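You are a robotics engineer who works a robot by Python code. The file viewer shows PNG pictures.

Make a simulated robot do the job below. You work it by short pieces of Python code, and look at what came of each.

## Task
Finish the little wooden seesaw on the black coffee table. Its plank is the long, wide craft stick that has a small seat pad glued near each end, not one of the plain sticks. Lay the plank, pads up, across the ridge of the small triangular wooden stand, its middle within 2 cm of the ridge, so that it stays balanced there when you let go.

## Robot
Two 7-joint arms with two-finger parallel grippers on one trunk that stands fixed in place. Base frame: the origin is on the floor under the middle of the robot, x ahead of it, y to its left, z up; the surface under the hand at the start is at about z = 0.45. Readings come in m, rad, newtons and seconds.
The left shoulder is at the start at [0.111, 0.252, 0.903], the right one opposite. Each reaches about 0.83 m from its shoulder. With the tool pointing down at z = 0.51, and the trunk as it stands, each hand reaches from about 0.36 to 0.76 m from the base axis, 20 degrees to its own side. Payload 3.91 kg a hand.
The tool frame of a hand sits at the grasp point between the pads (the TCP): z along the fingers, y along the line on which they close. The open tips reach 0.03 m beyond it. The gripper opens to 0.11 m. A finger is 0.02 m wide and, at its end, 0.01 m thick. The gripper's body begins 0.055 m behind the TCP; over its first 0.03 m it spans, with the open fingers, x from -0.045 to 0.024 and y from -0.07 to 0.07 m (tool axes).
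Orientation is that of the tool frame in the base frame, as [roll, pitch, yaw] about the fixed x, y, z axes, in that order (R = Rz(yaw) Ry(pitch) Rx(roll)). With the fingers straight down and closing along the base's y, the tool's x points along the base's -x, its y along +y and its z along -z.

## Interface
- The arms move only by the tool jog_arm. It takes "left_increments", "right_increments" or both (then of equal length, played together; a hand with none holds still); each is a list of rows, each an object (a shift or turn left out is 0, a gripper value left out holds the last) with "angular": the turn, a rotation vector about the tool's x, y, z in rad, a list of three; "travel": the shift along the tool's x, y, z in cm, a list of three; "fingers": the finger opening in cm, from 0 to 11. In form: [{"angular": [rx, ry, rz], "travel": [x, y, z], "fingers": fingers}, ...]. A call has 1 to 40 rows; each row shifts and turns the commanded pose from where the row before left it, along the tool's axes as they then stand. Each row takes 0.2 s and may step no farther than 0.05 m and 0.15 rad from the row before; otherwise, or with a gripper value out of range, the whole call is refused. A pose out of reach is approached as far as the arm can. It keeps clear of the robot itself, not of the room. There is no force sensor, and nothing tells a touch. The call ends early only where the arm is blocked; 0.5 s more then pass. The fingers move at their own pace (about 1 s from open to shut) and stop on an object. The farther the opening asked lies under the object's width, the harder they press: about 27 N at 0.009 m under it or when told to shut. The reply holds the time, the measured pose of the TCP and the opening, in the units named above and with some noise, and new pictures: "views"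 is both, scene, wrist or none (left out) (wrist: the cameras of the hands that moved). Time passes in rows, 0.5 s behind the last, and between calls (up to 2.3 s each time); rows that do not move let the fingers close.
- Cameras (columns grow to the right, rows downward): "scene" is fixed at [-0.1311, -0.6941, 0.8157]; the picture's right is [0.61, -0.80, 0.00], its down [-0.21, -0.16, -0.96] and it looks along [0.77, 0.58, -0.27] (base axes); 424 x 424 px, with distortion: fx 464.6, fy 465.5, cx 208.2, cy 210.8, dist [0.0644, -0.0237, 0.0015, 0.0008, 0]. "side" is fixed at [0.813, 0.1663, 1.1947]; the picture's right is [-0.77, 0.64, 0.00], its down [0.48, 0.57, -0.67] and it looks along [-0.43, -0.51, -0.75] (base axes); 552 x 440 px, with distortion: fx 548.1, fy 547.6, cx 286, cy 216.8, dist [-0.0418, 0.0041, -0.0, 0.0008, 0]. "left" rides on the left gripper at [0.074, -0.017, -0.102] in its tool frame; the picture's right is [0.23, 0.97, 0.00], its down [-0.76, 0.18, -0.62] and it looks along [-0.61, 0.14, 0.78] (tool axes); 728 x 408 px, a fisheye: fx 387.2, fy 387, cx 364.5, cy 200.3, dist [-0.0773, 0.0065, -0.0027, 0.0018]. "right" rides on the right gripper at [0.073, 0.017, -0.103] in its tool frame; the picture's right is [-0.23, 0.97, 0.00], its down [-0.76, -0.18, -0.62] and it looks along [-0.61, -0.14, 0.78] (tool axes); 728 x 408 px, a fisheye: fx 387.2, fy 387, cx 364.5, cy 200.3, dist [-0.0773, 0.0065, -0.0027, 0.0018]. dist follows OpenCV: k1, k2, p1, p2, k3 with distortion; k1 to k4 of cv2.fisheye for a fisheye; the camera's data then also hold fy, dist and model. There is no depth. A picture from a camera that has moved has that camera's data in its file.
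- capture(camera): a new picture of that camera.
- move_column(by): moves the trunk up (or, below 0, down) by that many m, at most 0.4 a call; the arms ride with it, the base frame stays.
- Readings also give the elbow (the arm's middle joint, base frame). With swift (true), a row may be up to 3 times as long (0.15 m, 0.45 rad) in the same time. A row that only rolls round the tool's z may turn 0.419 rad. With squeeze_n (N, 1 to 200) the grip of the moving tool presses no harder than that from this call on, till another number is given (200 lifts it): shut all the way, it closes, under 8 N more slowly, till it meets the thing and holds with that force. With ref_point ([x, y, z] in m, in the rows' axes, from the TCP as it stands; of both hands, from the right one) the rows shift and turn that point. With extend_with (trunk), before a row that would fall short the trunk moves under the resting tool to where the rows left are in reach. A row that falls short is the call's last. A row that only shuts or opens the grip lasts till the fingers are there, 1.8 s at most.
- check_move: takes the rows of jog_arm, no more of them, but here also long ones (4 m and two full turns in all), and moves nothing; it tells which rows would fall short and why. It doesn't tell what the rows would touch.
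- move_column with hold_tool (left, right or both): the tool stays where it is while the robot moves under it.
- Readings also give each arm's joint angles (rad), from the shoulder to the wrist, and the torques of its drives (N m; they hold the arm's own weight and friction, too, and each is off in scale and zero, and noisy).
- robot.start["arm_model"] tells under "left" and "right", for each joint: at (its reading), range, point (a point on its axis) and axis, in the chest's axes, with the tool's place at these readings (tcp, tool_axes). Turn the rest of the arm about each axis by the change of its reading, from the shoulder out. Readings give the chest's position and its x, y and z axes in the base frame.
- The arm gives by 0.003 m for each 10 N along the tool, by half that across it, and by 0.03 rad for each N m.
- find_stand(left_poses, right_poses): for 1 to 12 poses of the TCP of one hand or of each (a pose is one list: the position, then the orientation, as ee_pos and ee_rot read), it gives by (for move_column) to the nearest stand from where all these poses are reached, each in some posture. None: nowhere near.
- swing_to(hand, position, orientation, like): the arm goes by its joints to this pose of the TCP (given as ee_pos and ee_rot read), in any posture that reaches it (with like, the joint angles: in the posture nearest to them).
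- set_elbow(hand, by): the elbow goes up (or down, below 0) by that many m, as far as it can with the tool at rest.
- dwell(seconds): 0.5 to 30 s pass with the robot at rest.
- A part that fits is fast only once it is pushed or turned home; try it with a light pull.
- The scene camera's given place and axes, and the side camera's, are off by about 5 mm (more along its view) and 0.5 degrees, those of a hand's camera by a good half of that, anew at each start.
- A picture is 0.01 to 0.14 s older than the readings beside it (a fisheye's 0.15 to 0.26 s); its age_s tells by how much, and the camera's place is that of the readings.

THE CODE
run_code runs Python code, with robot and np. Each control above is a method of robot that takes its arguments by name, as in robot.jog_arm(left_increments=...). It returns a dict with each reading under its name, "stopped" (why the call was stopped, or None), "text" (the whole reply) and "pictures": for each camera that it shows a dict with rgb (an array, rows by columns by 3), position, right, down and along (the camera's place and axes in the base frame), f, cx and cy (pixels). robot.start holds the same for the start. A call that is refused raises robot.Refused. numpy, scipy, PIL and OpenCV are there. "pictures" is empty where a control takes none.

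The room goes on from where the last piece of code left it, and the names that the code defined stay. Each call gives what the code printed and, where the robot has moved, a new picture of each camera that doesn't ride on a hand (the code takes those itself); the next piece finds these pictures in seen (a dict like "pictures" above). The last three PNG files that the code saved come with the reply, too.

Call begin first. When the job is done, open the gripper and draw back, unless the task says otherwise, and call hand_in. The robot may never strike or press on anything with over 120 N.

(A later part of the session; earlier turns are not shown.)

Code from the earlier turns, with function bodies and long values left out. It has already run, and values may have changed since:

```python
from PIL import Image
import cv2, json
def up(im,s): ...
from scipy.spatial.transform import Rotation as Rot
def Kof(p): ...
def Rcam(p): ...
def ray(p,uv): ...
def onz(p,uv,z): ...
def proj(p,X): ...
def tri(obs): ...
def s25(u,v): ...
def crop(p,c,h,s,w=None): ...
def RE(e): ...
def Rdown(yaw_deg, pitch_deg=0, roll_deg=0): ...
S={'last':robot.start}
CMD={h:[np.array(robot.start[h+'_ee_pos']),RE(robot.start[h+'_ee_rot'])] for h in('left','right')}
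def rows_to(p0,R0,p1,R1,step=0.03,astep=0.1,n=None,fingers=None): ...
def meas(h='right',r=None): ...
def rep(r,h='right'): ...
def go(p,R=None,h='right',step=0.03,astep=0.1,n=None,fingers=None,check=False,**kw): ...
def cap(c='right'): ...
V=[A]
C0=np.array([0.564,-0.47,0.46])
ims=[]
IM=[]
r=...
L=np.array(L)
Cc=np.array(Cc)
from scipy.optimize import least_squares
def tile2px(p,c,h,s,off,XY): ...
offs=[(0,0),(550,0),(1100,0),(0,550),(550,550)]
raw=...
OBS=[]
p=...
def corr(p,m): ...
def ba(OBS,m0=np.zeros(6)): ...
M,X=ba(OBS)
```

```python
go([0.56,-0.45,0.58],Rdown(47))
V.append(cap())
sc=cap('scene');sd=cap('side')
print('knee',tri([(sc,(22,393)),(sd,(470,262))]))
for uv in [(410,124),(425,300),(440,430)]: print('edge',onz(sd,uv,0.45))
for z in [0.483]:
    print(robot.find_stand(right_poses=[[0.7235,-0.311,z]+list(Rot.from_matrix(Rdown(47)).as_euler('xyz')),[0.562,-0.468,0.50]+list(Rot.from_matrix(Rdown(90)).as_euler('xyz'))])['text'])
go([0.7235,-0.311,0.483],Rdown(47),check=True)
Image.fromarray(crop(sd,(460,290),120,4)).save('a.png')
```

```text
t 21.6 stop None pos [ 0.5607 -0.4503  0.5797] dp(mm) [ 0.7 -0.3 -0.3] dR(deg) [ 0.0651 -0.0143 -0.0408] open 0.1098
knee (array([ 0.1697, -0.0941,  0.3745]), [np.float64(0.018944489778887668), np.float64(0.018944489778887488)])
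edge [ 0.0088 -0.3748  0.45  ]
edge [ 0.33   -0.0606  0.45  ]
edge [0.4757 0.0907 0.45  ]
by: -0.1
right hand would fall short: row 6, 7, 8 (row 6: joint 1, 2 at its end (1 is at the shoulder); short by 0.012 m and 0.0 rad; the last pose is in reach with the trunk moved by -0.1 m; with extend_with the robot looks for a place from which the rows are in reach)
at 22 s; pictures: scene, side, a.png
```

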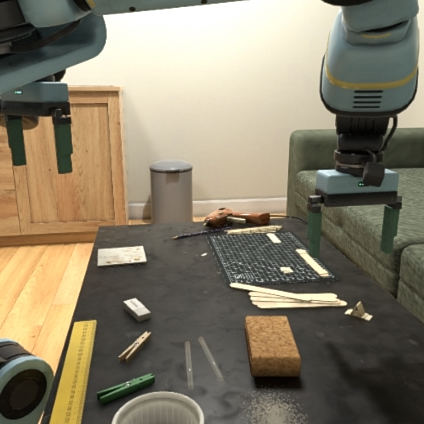

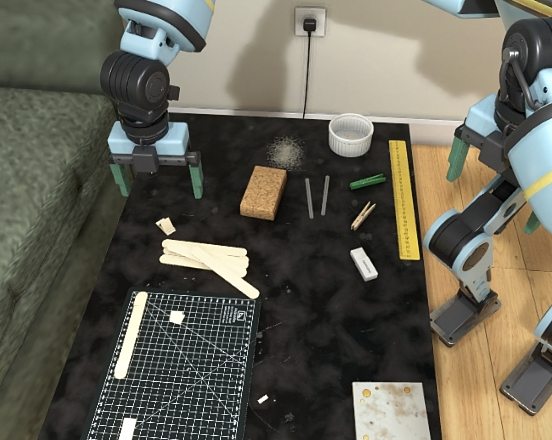

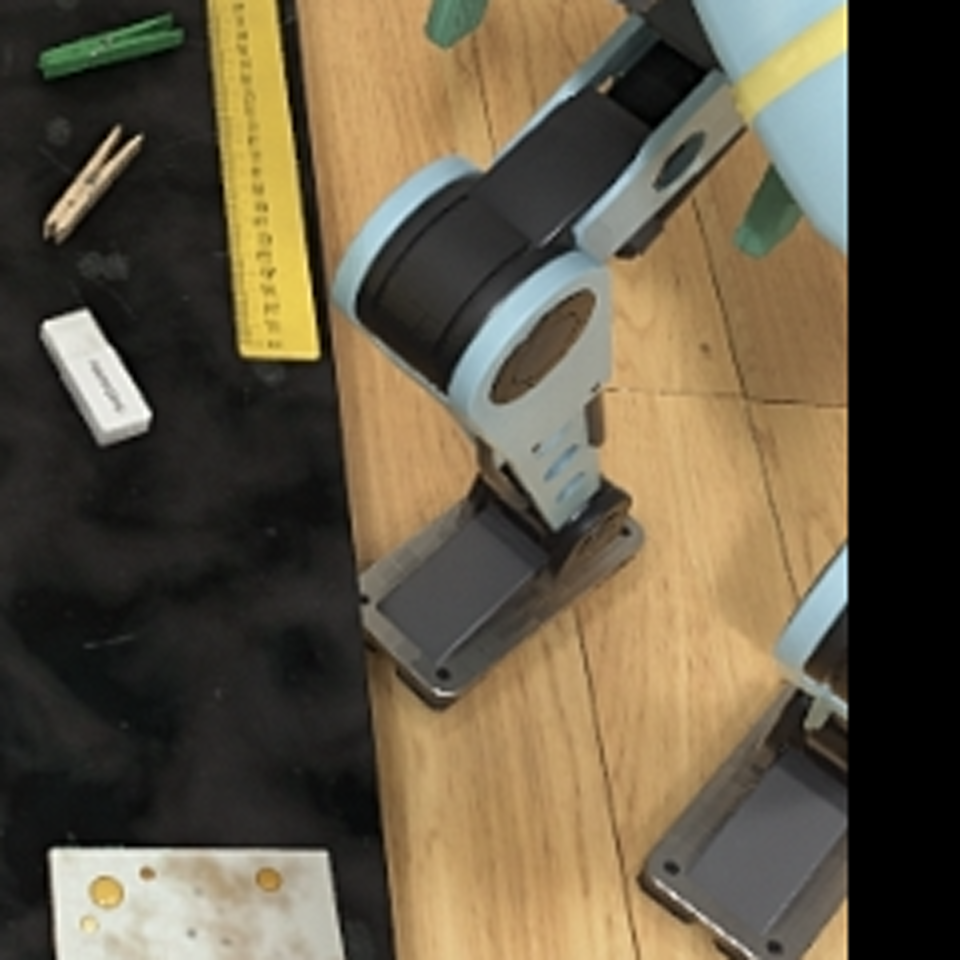

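```python
l0=cap('left');sd0=cap('side');sc0=cap('scene')
r=robot.move_column(by=-0.02,hold_tool='both');S['last']=r
print(r['text'])
l1=cap('left');sd1=cap('side');sc1=cap('scene')
Image.fromarray(np.hstack([crop(sd0,(460,270),70,5),crop(sd1,(460,270),70,5)])).save('a.png')
Image.fromarray(np.hstack([crop(sc0,(60,360),64,5),crop(sc1,(60,360),64,5)])).save('b.png')
Image.fromarray(up(l1['rgb'],2)).save('c.png')
```

```text
time: 22.4
left_ee_pos: [0.2978, -0.0342, 0.7127]
left_ee_rot: [-3.14, 0.002, -3.141]
left_opening: 0.11
left_joint angles: [1.899, -0.017, -1.312, 2.213, 1.391, -2.009, 2.138]
left_joint torques: [11.74, -2.2, 5.86, 1.91, -0.13, 0.14, -0.17]
left_elbow: [0.4263, 0.2166, 0.7757]
left hand out of reach, approached as far as the arm can: row 1
right_ee_pos: [0.5606, -0.4504, 0.58]
right_ee_rot: [3.139, 0.002, -2.322]
right_opening: 0.1098
right_joint angles: [-0.524, 2.162, 0.667, 1.517, 1.834, -0.963, -0.45]
right_joint torques: [15.14, 4.57, 6.87, -1.48, 0.01, 0.22, 0.1]
right_elbow: [0.3117, -0.5188, 0.9391]
trunk travel left (down, up): [-0.159, 0.356]
chest position: [0.0973, 0.0004, 0.9112]
chest axes: [[0.7512, -0.0001, -0.6601], [0.0, 1.0, -0.0001], [0.6601, 0.0001, 0.7512]]
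at 22 s; pictures: scene, side, a.png, b.png, c.png
```

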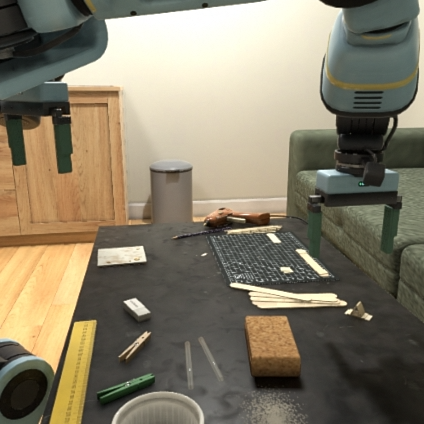

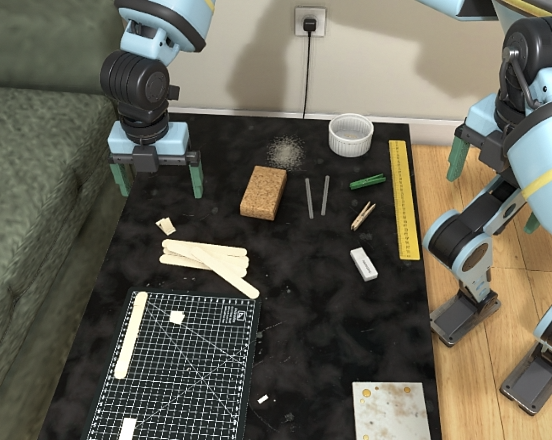

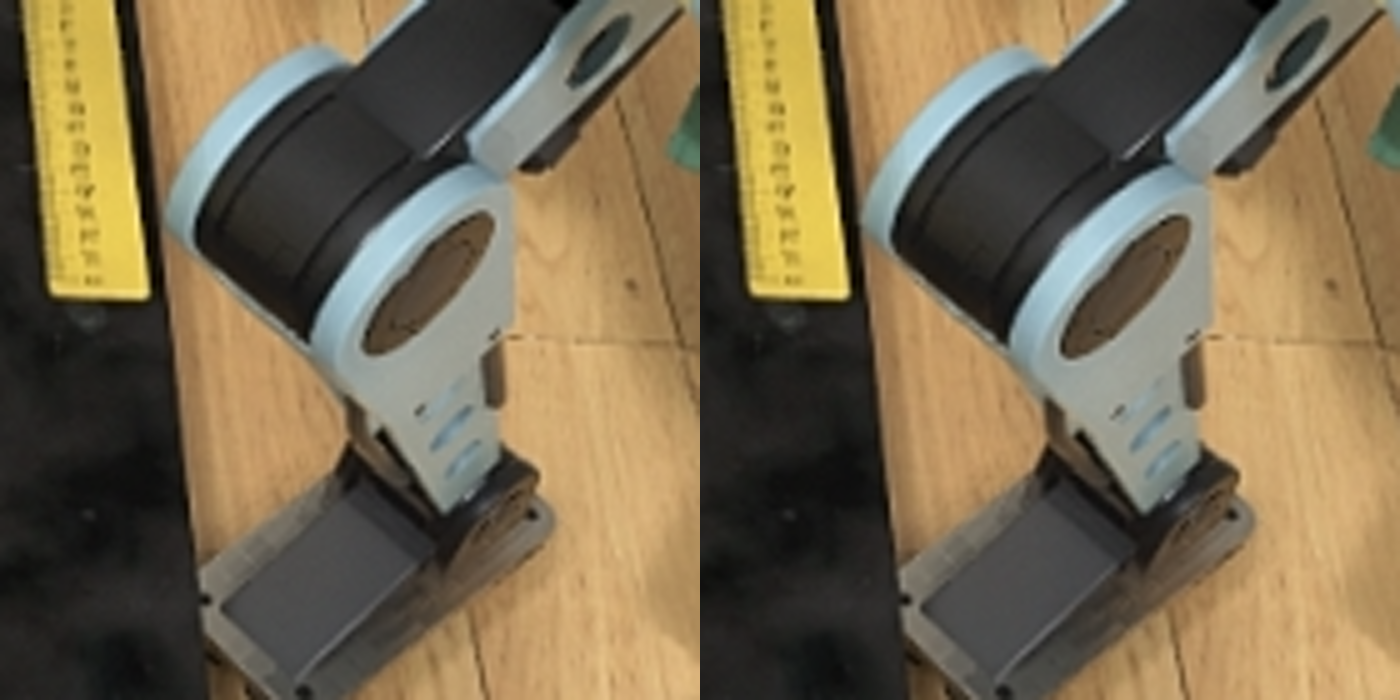

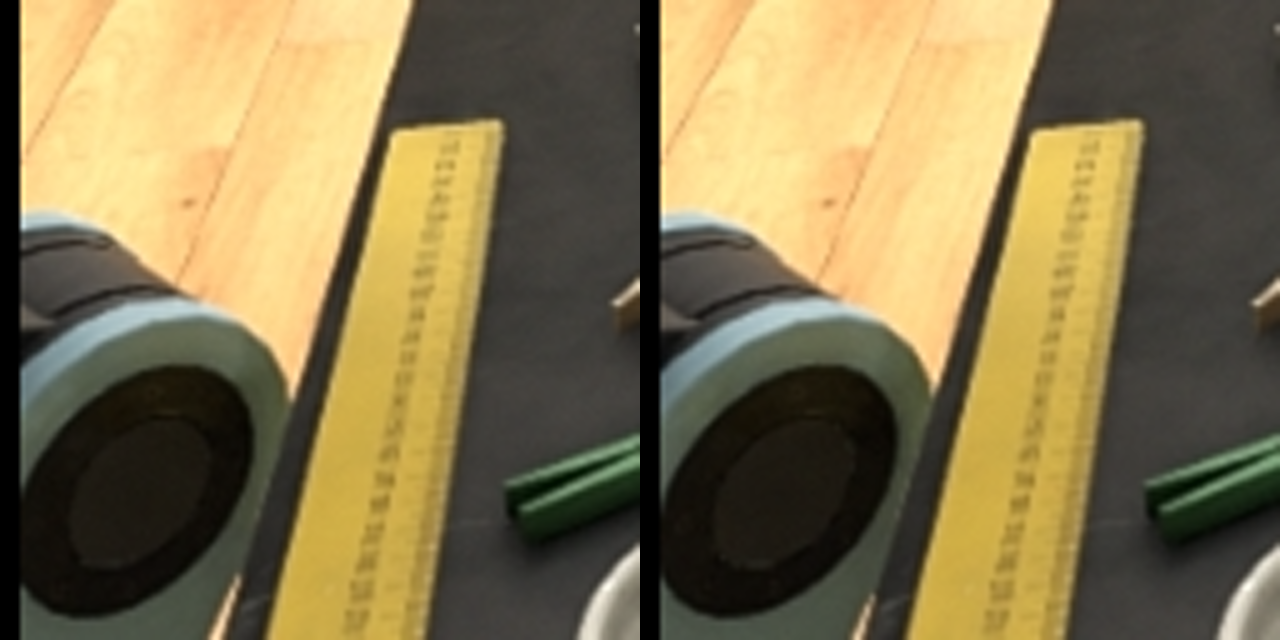

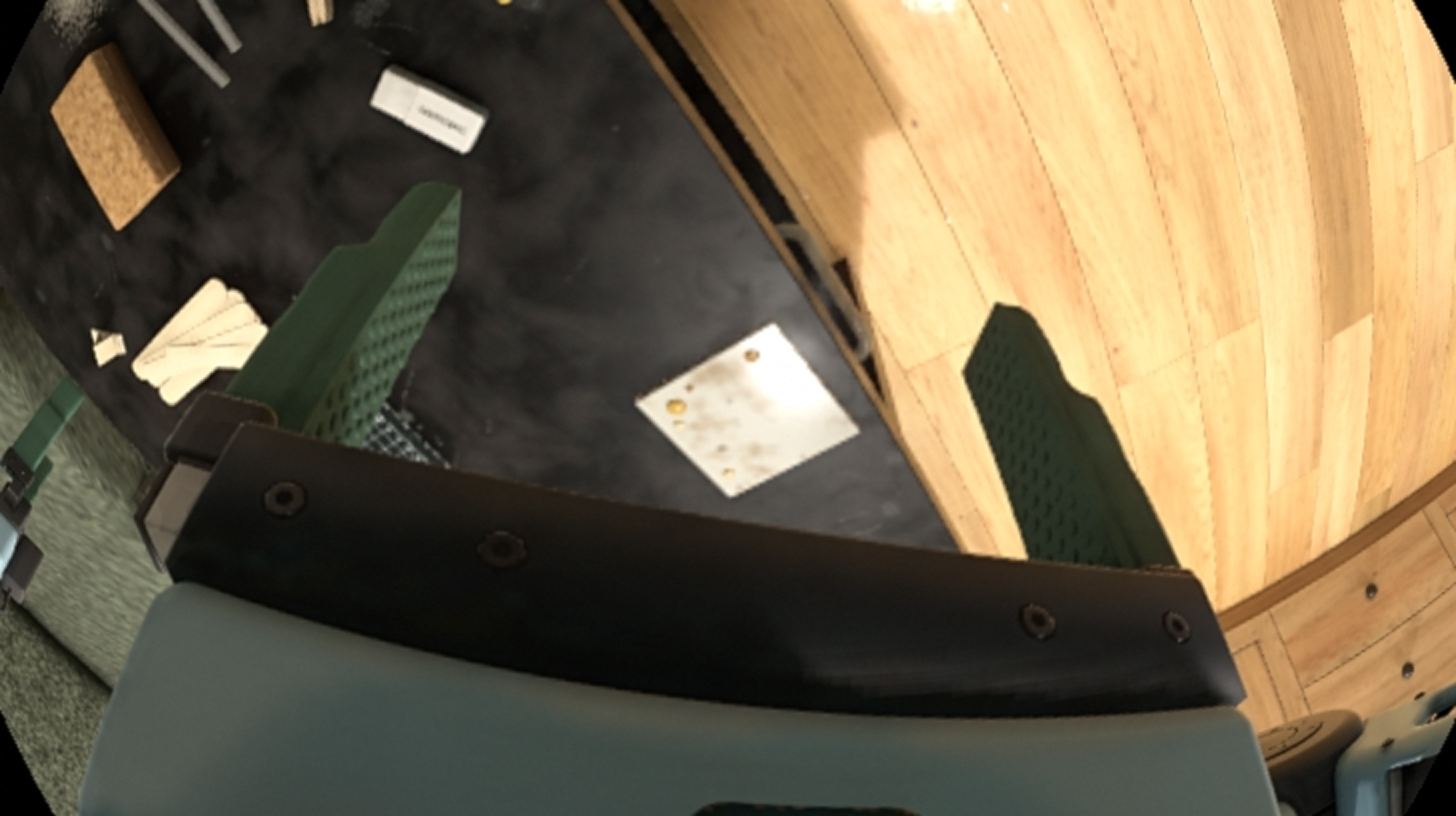

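```python
o1,d1=ray(sd0,(475.2,256.2));o2,d2=ray(sc0,(23.6,393.6))
t=np.linalg.solve(np.array([[d1[0],-d2[0]],[d1[2],-d2[2]]]),(o2-o1)[[0,2]])
k1=o1+t[0]*d1;k2=o2+t[1]*d2;print(k1,k2)
# radius from scene: top of outer rim
o,d=ray(sc0,(-4+160/5,296+318/5));print(o+d*(k2[1]-o[1])/d[1])
print('edge x at outer face',0.0088+(k2[1]+0.3748)*1.022)
for uv in [(70,330),(60,364),(45,415)]: print(onz(sc0,uv,0.45))
CMD['left']=list(meas('left'))
ax=np.array([np.cos(np.radians(47)),np.sin(np.radians(47)),0])
for off in [0,0.02,0.03,0.04,0.05]:
    print(off,robot.find_stand(right_poses=[list(np.array([0.7235,-0.311,0.483])-off*ax)+list(Rot.from_matrix(Rdown(47)).as_euler('xyz'))])['text'])
    go(np.array([0.7235,-0.311,0.483])-off*ax,Rdown(47),check=True)
```

```text
[ 0.1574 -0.077   0.4045] [ 0.1574 -0.1574  0.4045]
[ 0.1685 -0.1574  0.4506]
edge x at outer face 0.23100898578944107
[ 0.251  -0.1372  0.45  ]
[ 0.1884 -0.2003  0.45  ]
[ 0.1188 -0.2704  0.45  ]
0 by: -0.1
right hand would fall short: row 6, 7, 8 (row 6: joint 1, 2 at its end (1 is at the shoulder); short by 0.008 m and 0.0 rad; the last pose is in reach with the trunk moved by -0.1 m; with extend_with the robot looks for a place from which the rows are in reach)
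0.02 by: -0.1
right hand would fall short: row 7, 8 (row 7: joint 1, 2 at its end (1 is at the shoulder); short by 0.022 m and 0.0 rad; another posture of the arm reaches the last pose; with extend_with the robot looks for a place from which the rows are in reach)
0.03 by: -0.1
right hand would fall short: row 6, 7 (row 6: joint 1, 2 at its end (1 is at the shoulder); short by 0.011 m and 0.0 rad; another posture of the arm reaches the last pose; with extend_with the robot looks for a place from which the rows are in reach)
0.04 by: -0.1
right hand would fall short: row 6, 7 (row 6: joint 1, 2 at its end (1 is at the shoulder); short by 0.004 m and 0.0 rad; another posture of the arm reaches the last pose; with extend_with the robot looks for a place from which the rows are in reach)
0.05 by: -0.1
right hand would fall short: row 7 (row 7: joint 1, 2 at its end (1 is at the shoulder); short by 0.024 m and 0.0 rad; another posture of the arm reaches the last pose; with extend_with the robot looks for a place from which the rows are in reach)
at 22 s; pictures: scene, side
```

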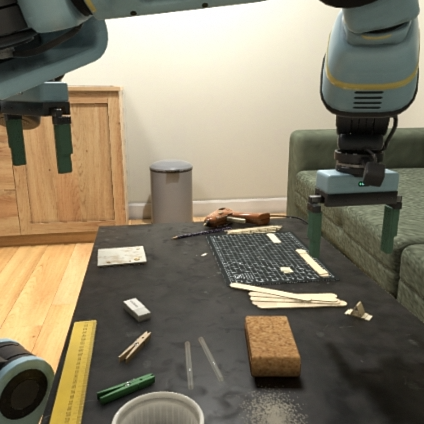

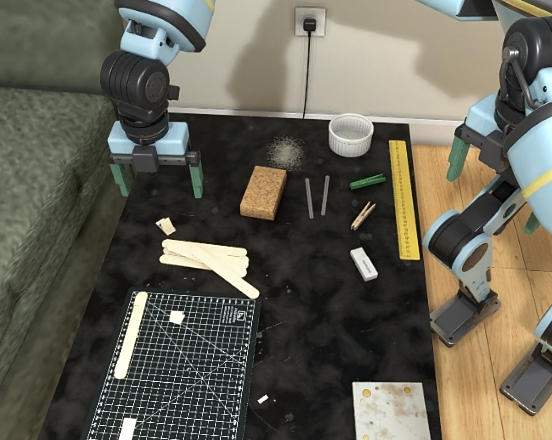

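```python
def knee(sd,show=None):
    # brown disc on the inner face of the knee
    im=sd['rgb'].astype(float); sub=im[225:300,445:505]
    g=cv2.GaussianBlur(sub,(0,0),0.7)
    m=((g.mean(2)<135)&(g[...,0]-g[...,2]>18)).astype(np.uint8)
    n,lab,st,ce=cv2.connectedComponentsWithStats(m)
    best=min([i for i in range(1,n) if st[i,4]>200],key=lambda i:np.hypot(*(ce[i]-[28,33])))
    uv=ce[best]+[445,225]; o,d=ray(sd,uv); X=o+d*(-0.077-o[1])/d[1]
    return uv,st[best,4],X
print(knee(sd0),knee(sd1))
r=robot.move_column(by=-0.025,hold_tool='right');S['last']=r
print(r['text'])
sd2=cap('side');sc2=cap('scene');print(knee(sd2))
Image.fromarray(np.hstack([crop(sd2,(460,270),64,5),crop(sc2,(60,360),64,5)])).save('a.png')
```

```text
(array([476.0828, 256.5172]), np.int32(290), array([ 0.1528, -0.077 ,  0.3996])) (array([475.7273, 256.899 ]), np.int32(297), array([ 0.1537, -0.077 ,  0.3992]))
time: 23.4
left_ee_pos: [0.2996, -0.0351, 0.6812]
left_ee_rot: [-3.135, -0.02, -3.139]
left_opening: 0.11
left_joint angles: [1.906, -0.017, -1.312, 2.22, 1.393, -2.005, 2.145]
left_joint torques: [11.64, -2.29, 5.84, 1.79, -0.12, 0.2, -0.15]
left_elbow: [0.4271, 0.2166, 0.746]
right_ee_pos: [0.5606, -0.4504, 0.5797]
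right_ee_rot: [3.14, 0.002, -2.322]
right_opening: 0.1098
right_joint angles: [-0.417, 2.115, 0.668, 1.581, 1.808, -1.03, -0.428]
right_joint torques: [14.85, 5.7, 7.69, -1.22, 0.02, 0.2, 0.03]
right_elbow: [0.3031, -0.5255, 0.922]
trunk travel left (down, up): [-0.134, 0.381]
chest position: [0.1052, 0.0007, 0.884]
chest axes: [[0.7337, -0.0001, -0.6795], [0.0, 1.0, -0.0001], [0.6795, 0.0, 0.7337]]
(array([473.    , 259.8322]), np.int32(292), array([ 0.1606, -0.077 ,  0.3962]))
at 23 s; pictures: scene, side, a.png
```

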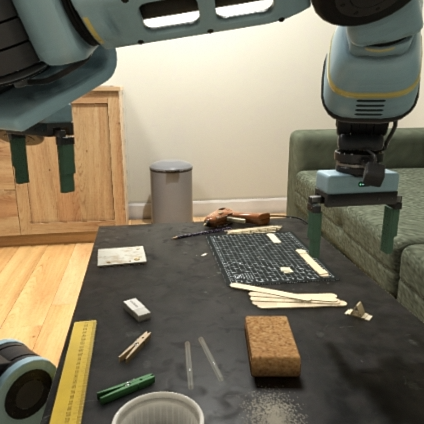

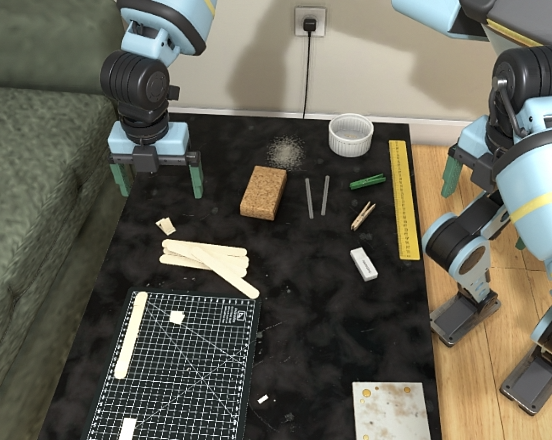

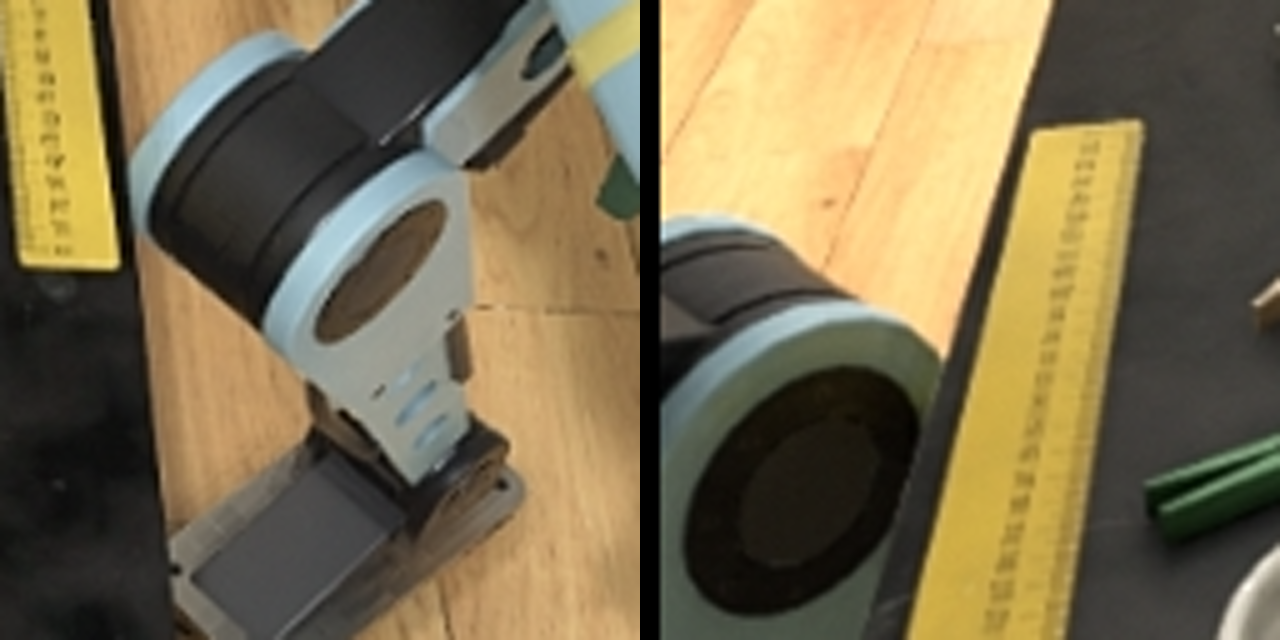

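```python
CMD['left']=list(meas('left'))
r=robot.set_elbow(hand='right',by=-0.12);S['last']=r;print(r['right_joint angles'],r['right_elbow'],r['stopped']);rep(r)
for off in [0,0.01,0.02,0.03]:
    go(np.array([0.7235,-0.311,0.483])-off*ax,Rdown(47),check=True)
```

```text
[-0.419, 2.115, 0.668, 1.581, 1.81, -1.03, -0.429] [0.3031, -0.5255, 0.922] stopped (left hand): the arm was blocked (arm near the robot's body); the commanded pose is now the measured one
t 24.0 stop stopped (left hand): the arm was blocked (arm near the robot's body); the commanded pose is now the measured one pos [ 0.5608 -0.4505  0.5795] dp(mm) [ 0.8 -0.5 -0.5] dR(deg) [ 0.1851  0.0304 -0.0407] open 0.1098
right hand would fall short: row 7, 8 (row 7: joint 2 at its end (1 is at the shoulder); short by 0.022 m and 0.0 rad; another posture of the arm reaches the last pose; with extend_with the robot looks for a place from which the rows are in reach)
right hand would fall short: row 7, 8 (row 7: joint 2 at its end (1 is at the shoulder); short by 0.014 m and 0.0 rad; another posture of the arm reaches the last pose; with extend_with the robot looks for a place from which the rows are in reach)
right hand would fall short: row 7, 8 (row 7: joint 1, 2 at its end (1 is at the shoulder); short by 0.005 m and 0.0 rad; another posture of the arm reaches the last pose; with extend_with the robot looks for a place from which the rows are in reach)
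right hand would fall short: row 7 (row 7: joint 2 at its end (1 is at the shoulder); short by 0.024 m and 0.0 rad; another posture of the arm reaches the last pose; with extend_with the robot looks for a place from which the rows are in reach)
at 24 s; pictures: scene, side
```

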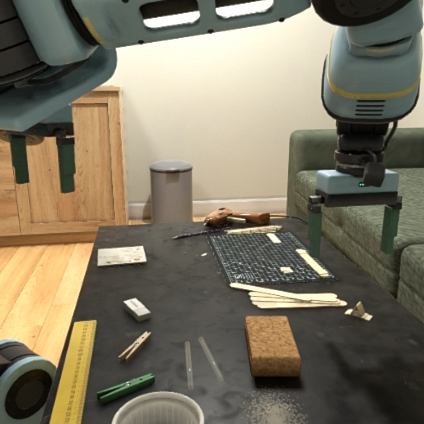

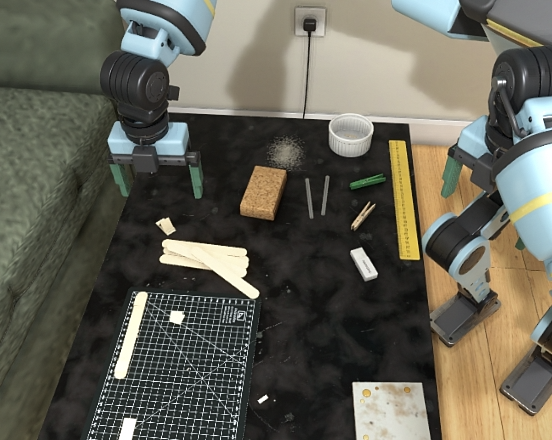

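```python
CMD['left']=list(meas('left'))
go([0.38,0.10,0.72],Rdown(0),h='left',check=True)
r=go([0.38,0.10,0.72],Rdown(0),h='left');print(r['left_joint angles'],r['chest position'])
AM=robot.start['arm_model']
def fk(q,h='right',r=None,elbow=False):
    r=r or S['last'];m=AM[h]
    R=np.eye(3);t=np.zeros(3);E=None
    for i in range(7):
        a=np.array(m['axis'][i]);a/=np.linalg.norm(a);pt=np.array(m['point'][i])
        if i==3:E=R@pt+t
        Ri=Rot.from_rotvec(a*(q[i]-m['at'][i])).as_matrix()
        t=t+R@(pt-Ri@pt);R=R@Ri
    C=np.array(r['chest axes']).T;c=np.array(r['chest position'])
    p=c+C@(R@np.array(m['tcp'])+t);Rt=C@R@np.array(m['tool_axes']).T
    return (p,Rt,c+C@E) if elbow else (p,Rt)
print(fk(r['right_joint angles'],elbow=True),meas())
def ik(p,R,q0,h='right',w=0.003):
    lo,hi=np.array(AM[h]['range']).T
    def f(q):
        a,b=fk(q,h);return np.r_[a-p,0.3*Rot.from_matrix(b@R.T).as_rotvec(),w*(q-q0)]
    s=least_squares(f,np.clip(q0,lo+.01,hi-.01),bounds=(lo,hi));return s.x,np.linalg.norm(s.fun[:6])
qn=np.array([1.7,0.4,-1.0,1.0,1.0,-1.2,0.5])
for p,y in [([0.7235,-0.311,0.483],47),([0.71,-0.326,0.483],47),([0.68,-0.34,0.56],47),([0.561,-0.468,0.50],90),([0.561,-0.468,0.50],-90),([0.7235,-0.311,0.483],-133)]:
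    q0=qn.copy();q0[6]=1.5-np.radians(y)
    q,e=ik(np.array(p),Rdown(y),q0);print(p,y,q,round(e,4),fk(q,elbow=True)[2])
```

```text
every row is in reach
t 25.7 stop None pos [0.3797 0.0989 0.723 ] dp(mm) [-0.3 -1.1  3. ] dR(deg) [-0.0339  0.2292 -0.0339] open 0.11
[2.227, 0.548, -1.33, 2.347, 1.655, -1.761, 1.799] [0.1056, -0.0002, 0.8841]
(array([ 0.5604, -0.451 ,  0.5801]), array([[-0.6821, -0.7313, -0.001 ],
       [-0.7312,  0.6821,  0.0032],
       [-0.0016,  0.003 , -0.9999]]), array([ 0.3032, -0.5269,  0.9227])) (array([ 0.5608, -0.4506,  0.5793]), array([[-0.6825, -0.7309, -0.0005],
       [-0.7309,  0.6825,  0.0032],
       [-0.002 ,  0.0026, -1.    ]]))
[0.7235, -0.311, 0.483] 47 [ 1.8994  0.2857 -1.0851  0.4527  1.0773 -1.3613 -0.6995] 0.0003 [ 0.4246 -0.3205  0.7507]
[0.71, -0.326, 0.483] 47 [ 1.8565  0.3971 -1.1066  0.6435  1.1024 -1.3902 -0.6306] 0.0002 [ 0.4104 -0.3561  0.7414]
[0.68, -0.34, 0.56] 47 [ 1.8778  0.6287 -1.1056  1.0848  1.1706 -1.5715 -0.4472] 0.0001 [ 0.3839 -0.4262  0.7614]
[0.561, -0.468, 0.5] 90 [ 1.585   1.0662 -1.0629  1.4296  1.2609 -1.3762 -1.2651] 0.0001 [ 0.2668 -0.5308  0.7583]
[0.561, -0.468, 0.5] -90 [ 1.5849  1.0665 -1.063   1.4303  1.261  -1.3761  1.8769] 0.0001 [ 0.2667 -0.5308  0.7584]
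[0.7235, -0.311, 0.483] -133 [ 1.8993  0.286  -1.0853  0.4537  1.0773 -1.3614  2.4428] 0.0003 [ 0.4246 -0.3206  0.7506]
at 26 s; pictures: scene, side
```

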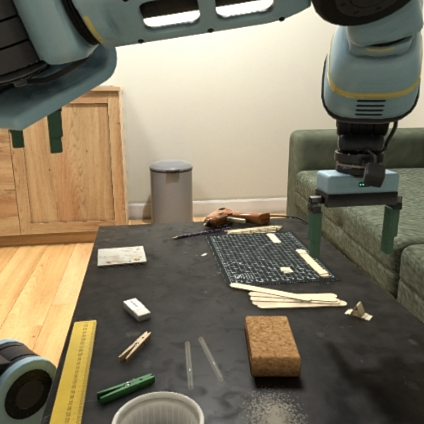

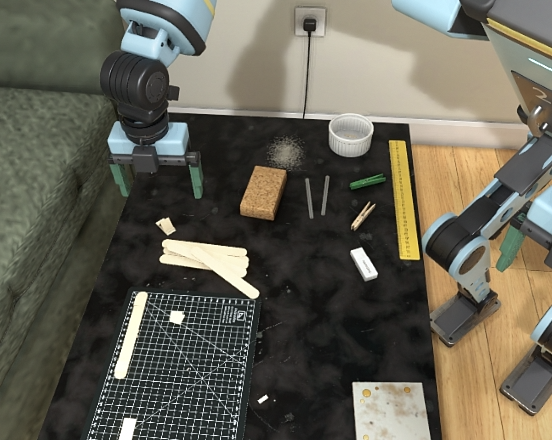

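```python
go([0.54,-0.42,0.70],Rdown(47))
q0=qn.copy();q0[6]=-0.4
q,e=ik(np.array([0.56,-0.40,0.70]),Rdown(47),q0);print(q,e)
r=robot.swing_to(hand='right',position=[0.56,-0.40,0.70],orientation=list(Rot.from_matrix(Rdown(47)).as_euler('xyz')),like=list(map(float,q)))
S['last']=r;CMD['right']=[np.array([0.56,-0.40,0.70]),Rdown(47)];rep(r);print(r['right_joint angles'],r['right_elbow'])
go([0.7235,-0.311,0.483],Rdown(47),check=True)
```

```text
t 27.1 stop None pos [ 0.5417 -0.4209  0.701 ] dp(mm) [ 1.7 -0.9  1. ] dR(deg) [ 0.146  -0.0115 -0.0407] open 0.1098
[ 1.8419  1.0511 -0.8682  1.7159  1.3749 -1.8771 -0.2677] 5.1298633214312984e-05
t 31.9 stop None pos [ 0.5595 -0.4002  0.7005] dp(mm) [-0.5 -0.2  0.5] dR(deg) [-0.1909  0.1312  0.1312] open 0.1098
[1.869, 1.063, -0.904, 1.719, 1.389, -1.864, -0.264] [0.2943, -0.5318, 0.8071]
every row is in reach
at 32 s; pictures: scene, side
```

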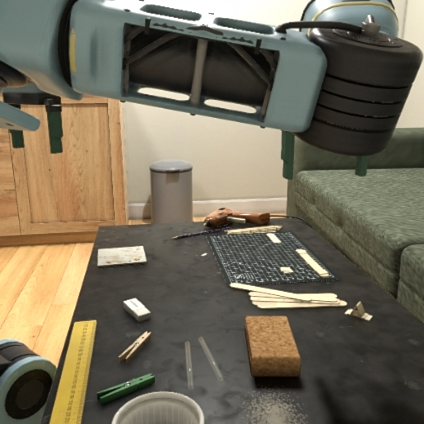

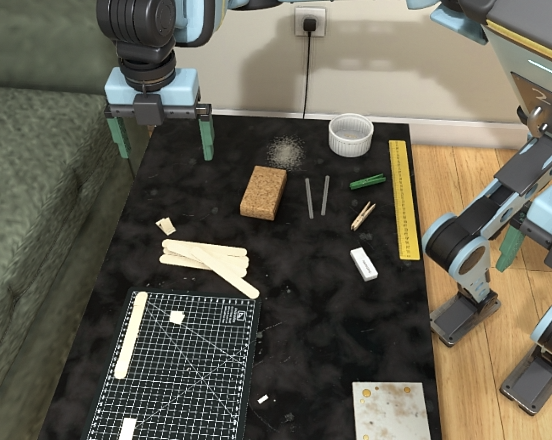

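```python
W=[]
def look(p,R,L,**k):
    go(p,R,astep=0.12,**k); S['last']=robot.dwell(seconds=0.5); q=cap(); L.append(q); return q
PC=np.array([0.7235,-0.311,0.454])
q=look([0.7235,-0.311,0.60],Rdown(47),W)
Image.fromarray(up(q['rgb'],2)).save('a.png')
q=look([0.7235,-0.311,0.54],Rdown(47),W)
Image.fromarray(up(q['rgb'],2)).save('b.png')
q=look([0.7235,-0.311,0.53],Rdown(-43),W)
Image.fromarray(up(q['rgb'],2)).save('c.png')
print(S['last']['right_joint angles'])
```

```text
t 33.9 stop None pos [ 0.7234 -0.3122  0.6013] dp(mm) [-0.1 -1.2  1.3] dR(deg) [-0.0217  0.1449  0.131 ] open 0.1098
t 35.2 stop None pos [ 0.7236 -0.3134  0.5396] dp(mm) [ 0.1 -2.4 -0.4] dR(deg) [-0.0217  0.1449  0.131 ] open 0.1098
t 38.8 stop None pos [ 0.7241 -0.3108  0.5294] dp(mm) [ 0.6  0.2 -0.6] dR(deg) [-0.1142  0.2633 -0.0628] open 0.1098
[1.901, 0.363, -0.983, 0.661, 1.002, -1.513, 0.946]
at 39 s; pictures: scene, side, a.png, b.png, c.png
```

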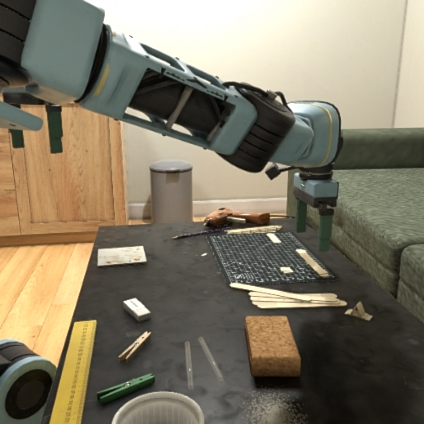

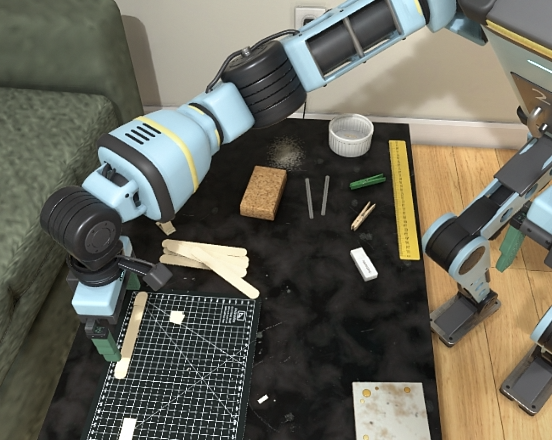

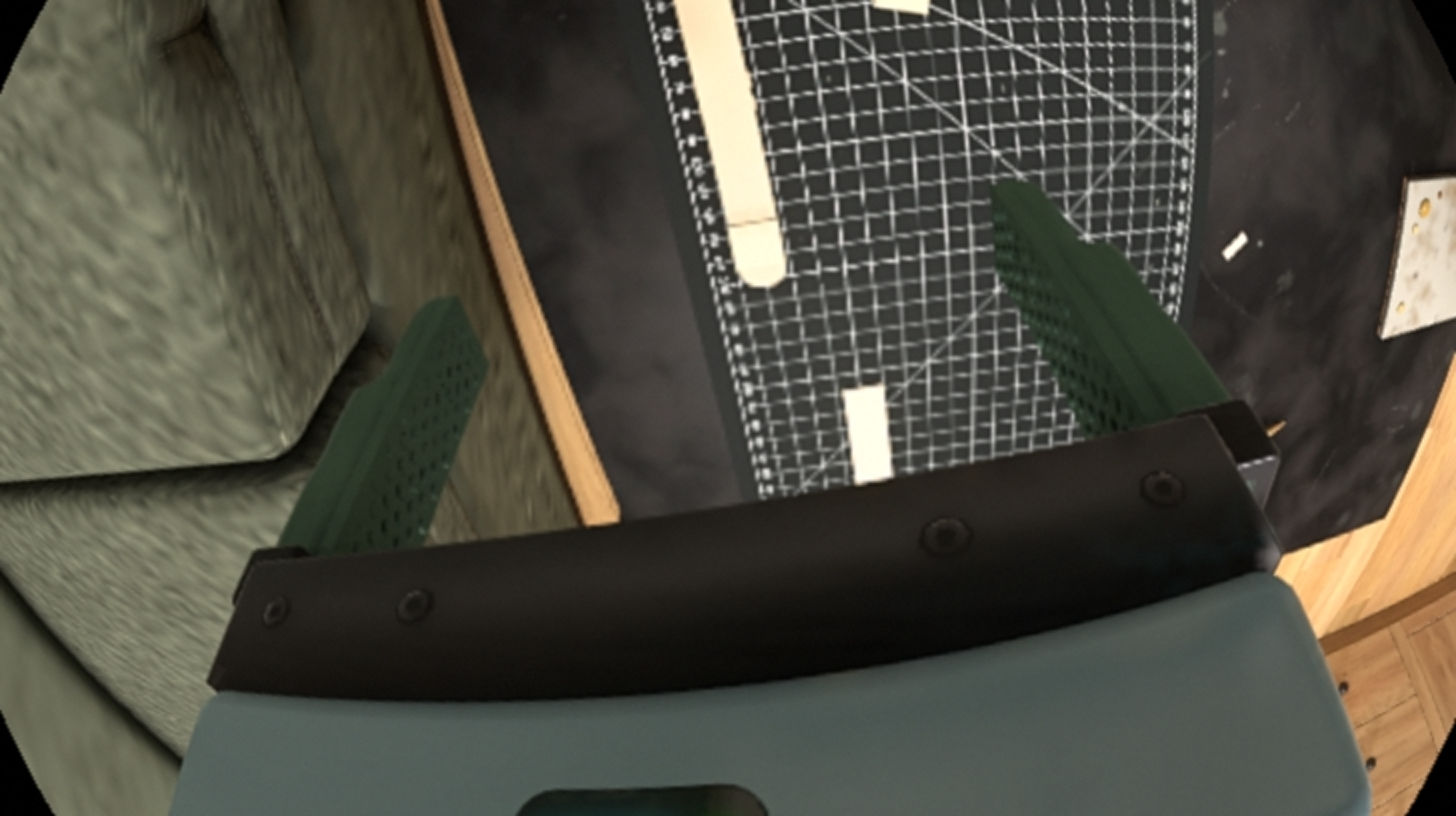

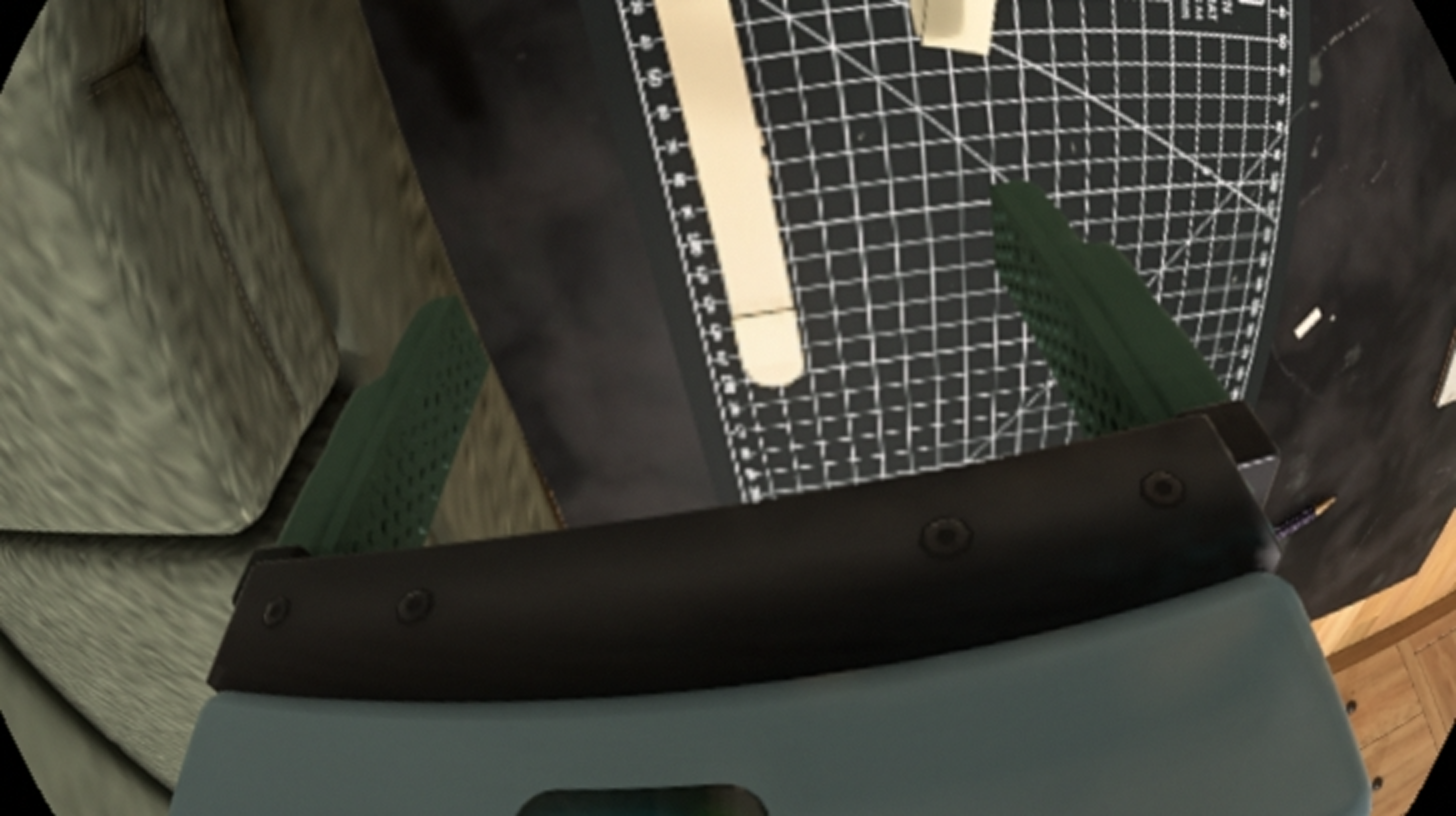

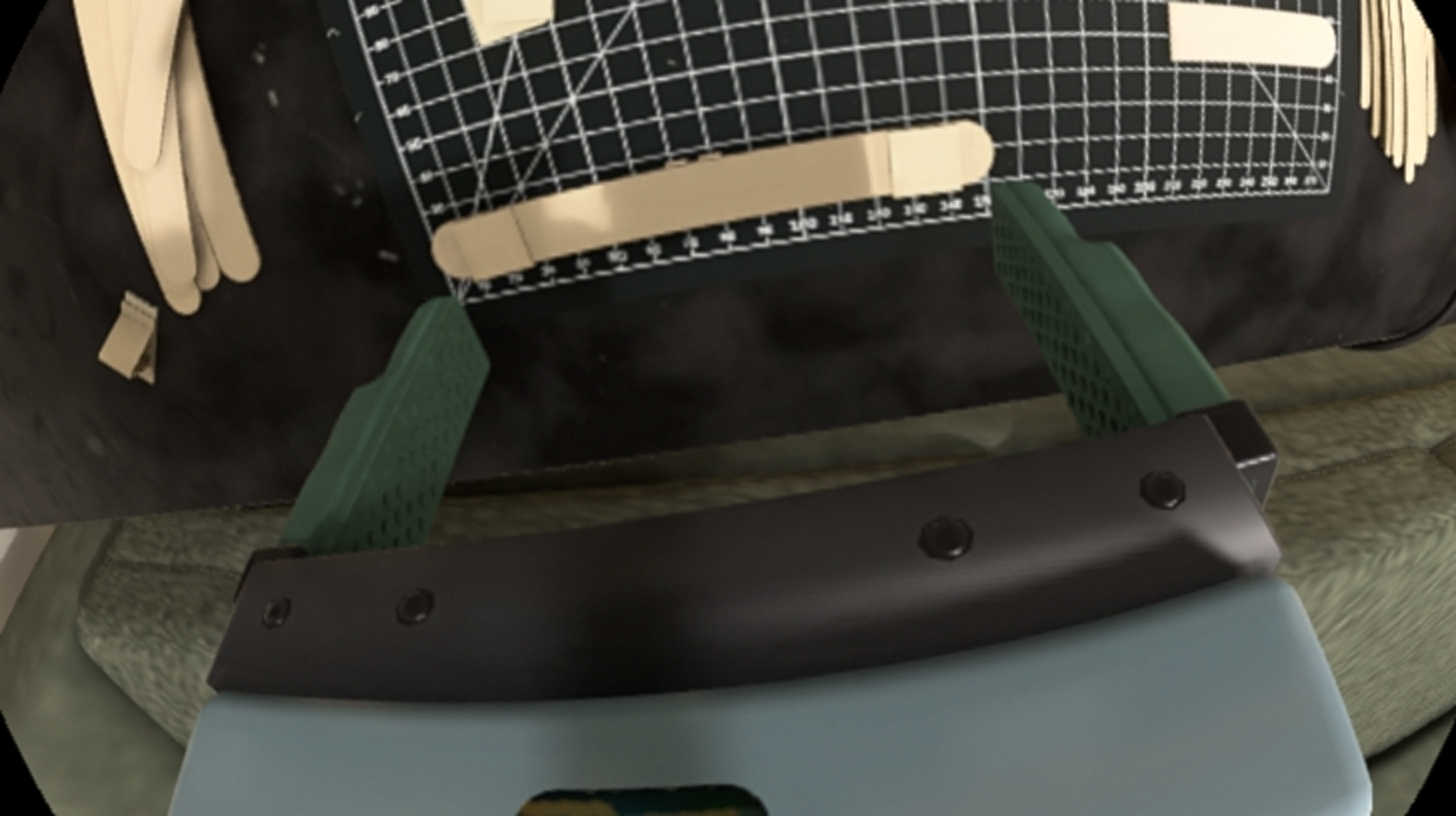

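```python
Image.fromarray(crop(q,proj(q,PC)[0],45,5,160)).save('a.png')
Rr=Rdown(-43,25)
print(Rr, Rr@np.array([0.073,0.017,-0.103]))
Rr=Rdown(-43,-25)
print(Rr, Rr@np.array([0.073,0.017,-0.103]))
```

```text
[[-0.6628  0.682  -0.3091]
 [ 0.6181  0.7314  0.2882]
 [ 0.4226  0.     -0.9063]] [-0.005   0.0279  0.1242]
[[-0.6628  0.682   0.3091]
 [ 0.6181  0.7314 -0.2882]
 [-0.4226  0.     -0.9063]] [-0.0686  0.0872  0.0625]
at 39 s; pictures: a.png
```

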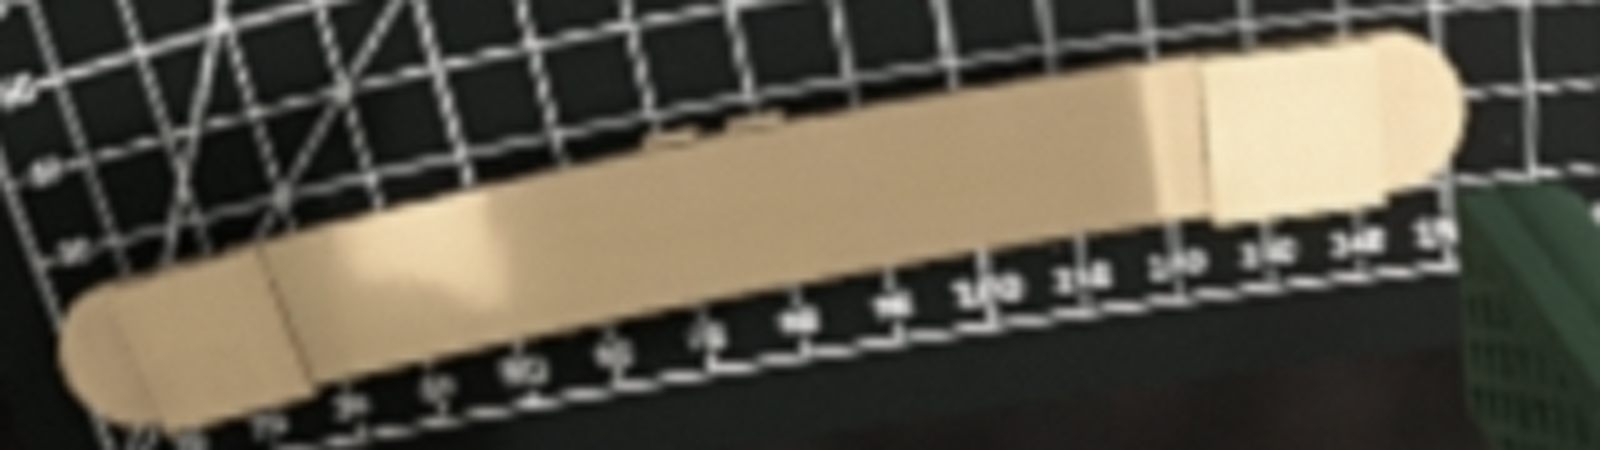

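```python
nrm=np.array([np.cos(np.radians(-43)),np.sin(np.radians(-43)),0])
go([0.7235,-0.311,0.55],Rdown(-43))
go(np.array([0.7235,-0.311,0.55])-0.01*nrm,Rdown(-43,-40),check=True)
q=look(np.array([0.7235,-0.311,0.55])-0.01*nrm,Rdown(-43,-40),W)
print(q['position'],S['last']['right_joint angles'],S['last']['right_elbow'])
Image.fromarray(up(q['rgb'],2)).save('a.png')
```

```text
t 39.9 stop None pos [ 0.7232 -0.3117  0.5492] dp(mm) [-0.3 -0.7 -0.8] dR(deg) [0.1312 0.191  0.1662] open 0.1098
every row is in reach
t 41.5 stop None pos [ 0.7176 -0.3047  0.5509] dp(mm) [ 1.4135 -0.52    0.9   ] dR(deg) [-0.1783 -0.2934  0.0531] open 0.1098
[ 0.638  -0.2077  0.5813] [1.768, 0.553, -1.203, 1.351, 0.41, -1.473, 1.527] [0.3796, -0.4024, 0.7225]
at 42 s; pictures: scene, side, a.png
```

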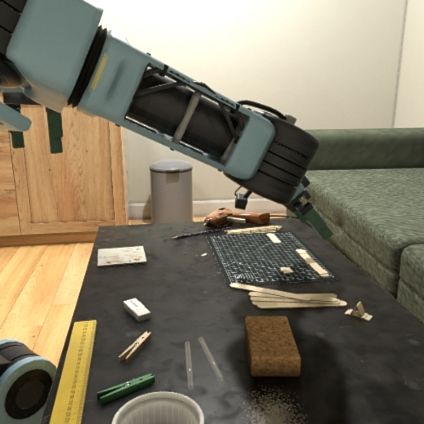

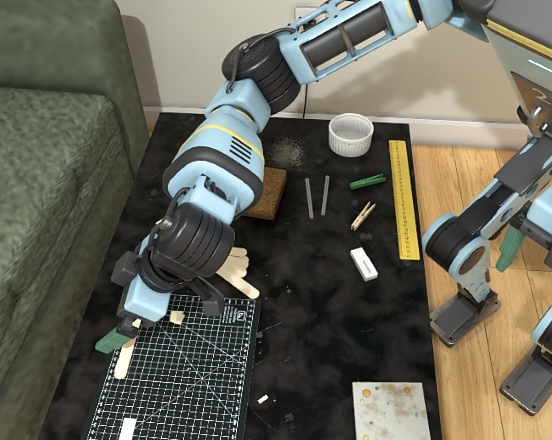

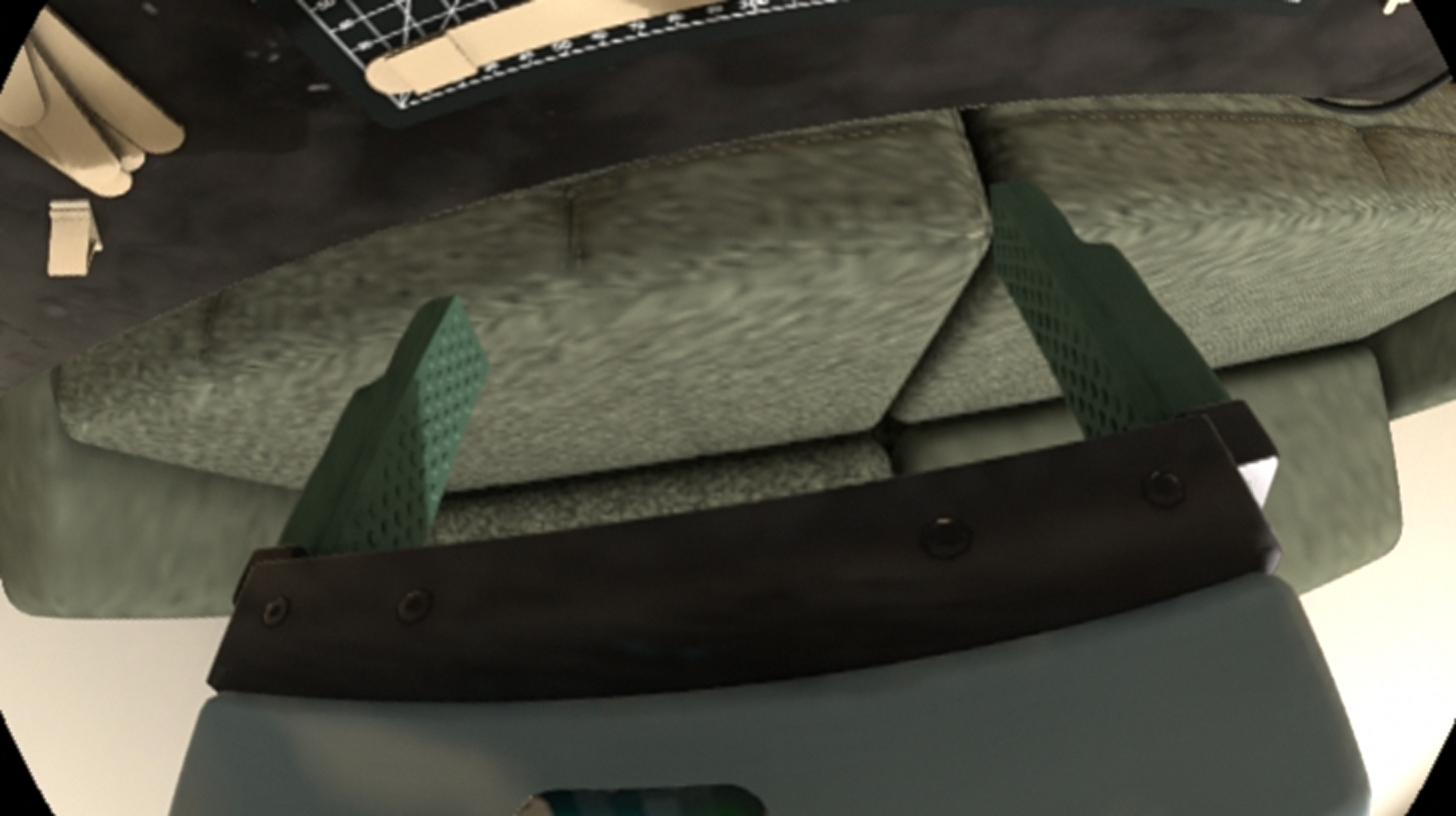

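```python
q=look(np.array([0.7235,-0.311,0.51])-0.01*nrm,Rdown(-43,-40),W,step=0.015)
Image.fromarray(up(q['rgb'],2)).save('a.png')
Image.fromarray(crop(q,proj(q,PC)[0],55,4,200)[::-1,::-1]).save('b.png')
Image.fromarray(crop(q,proj(q,PC)[0],30,12,50)[::-1,::-1]).save('c.png')
```

```text
t 43.0 stop None pos [ 0.7162 -0.3042  0.5102] dp(mm) [ 0.0135 -0.02    0.2   ] dR(deg) [-0.046   0.0532 -0.0644] open 0.1098
at 43 s; pictures: scene, side, a.png, b.png, c.png
```

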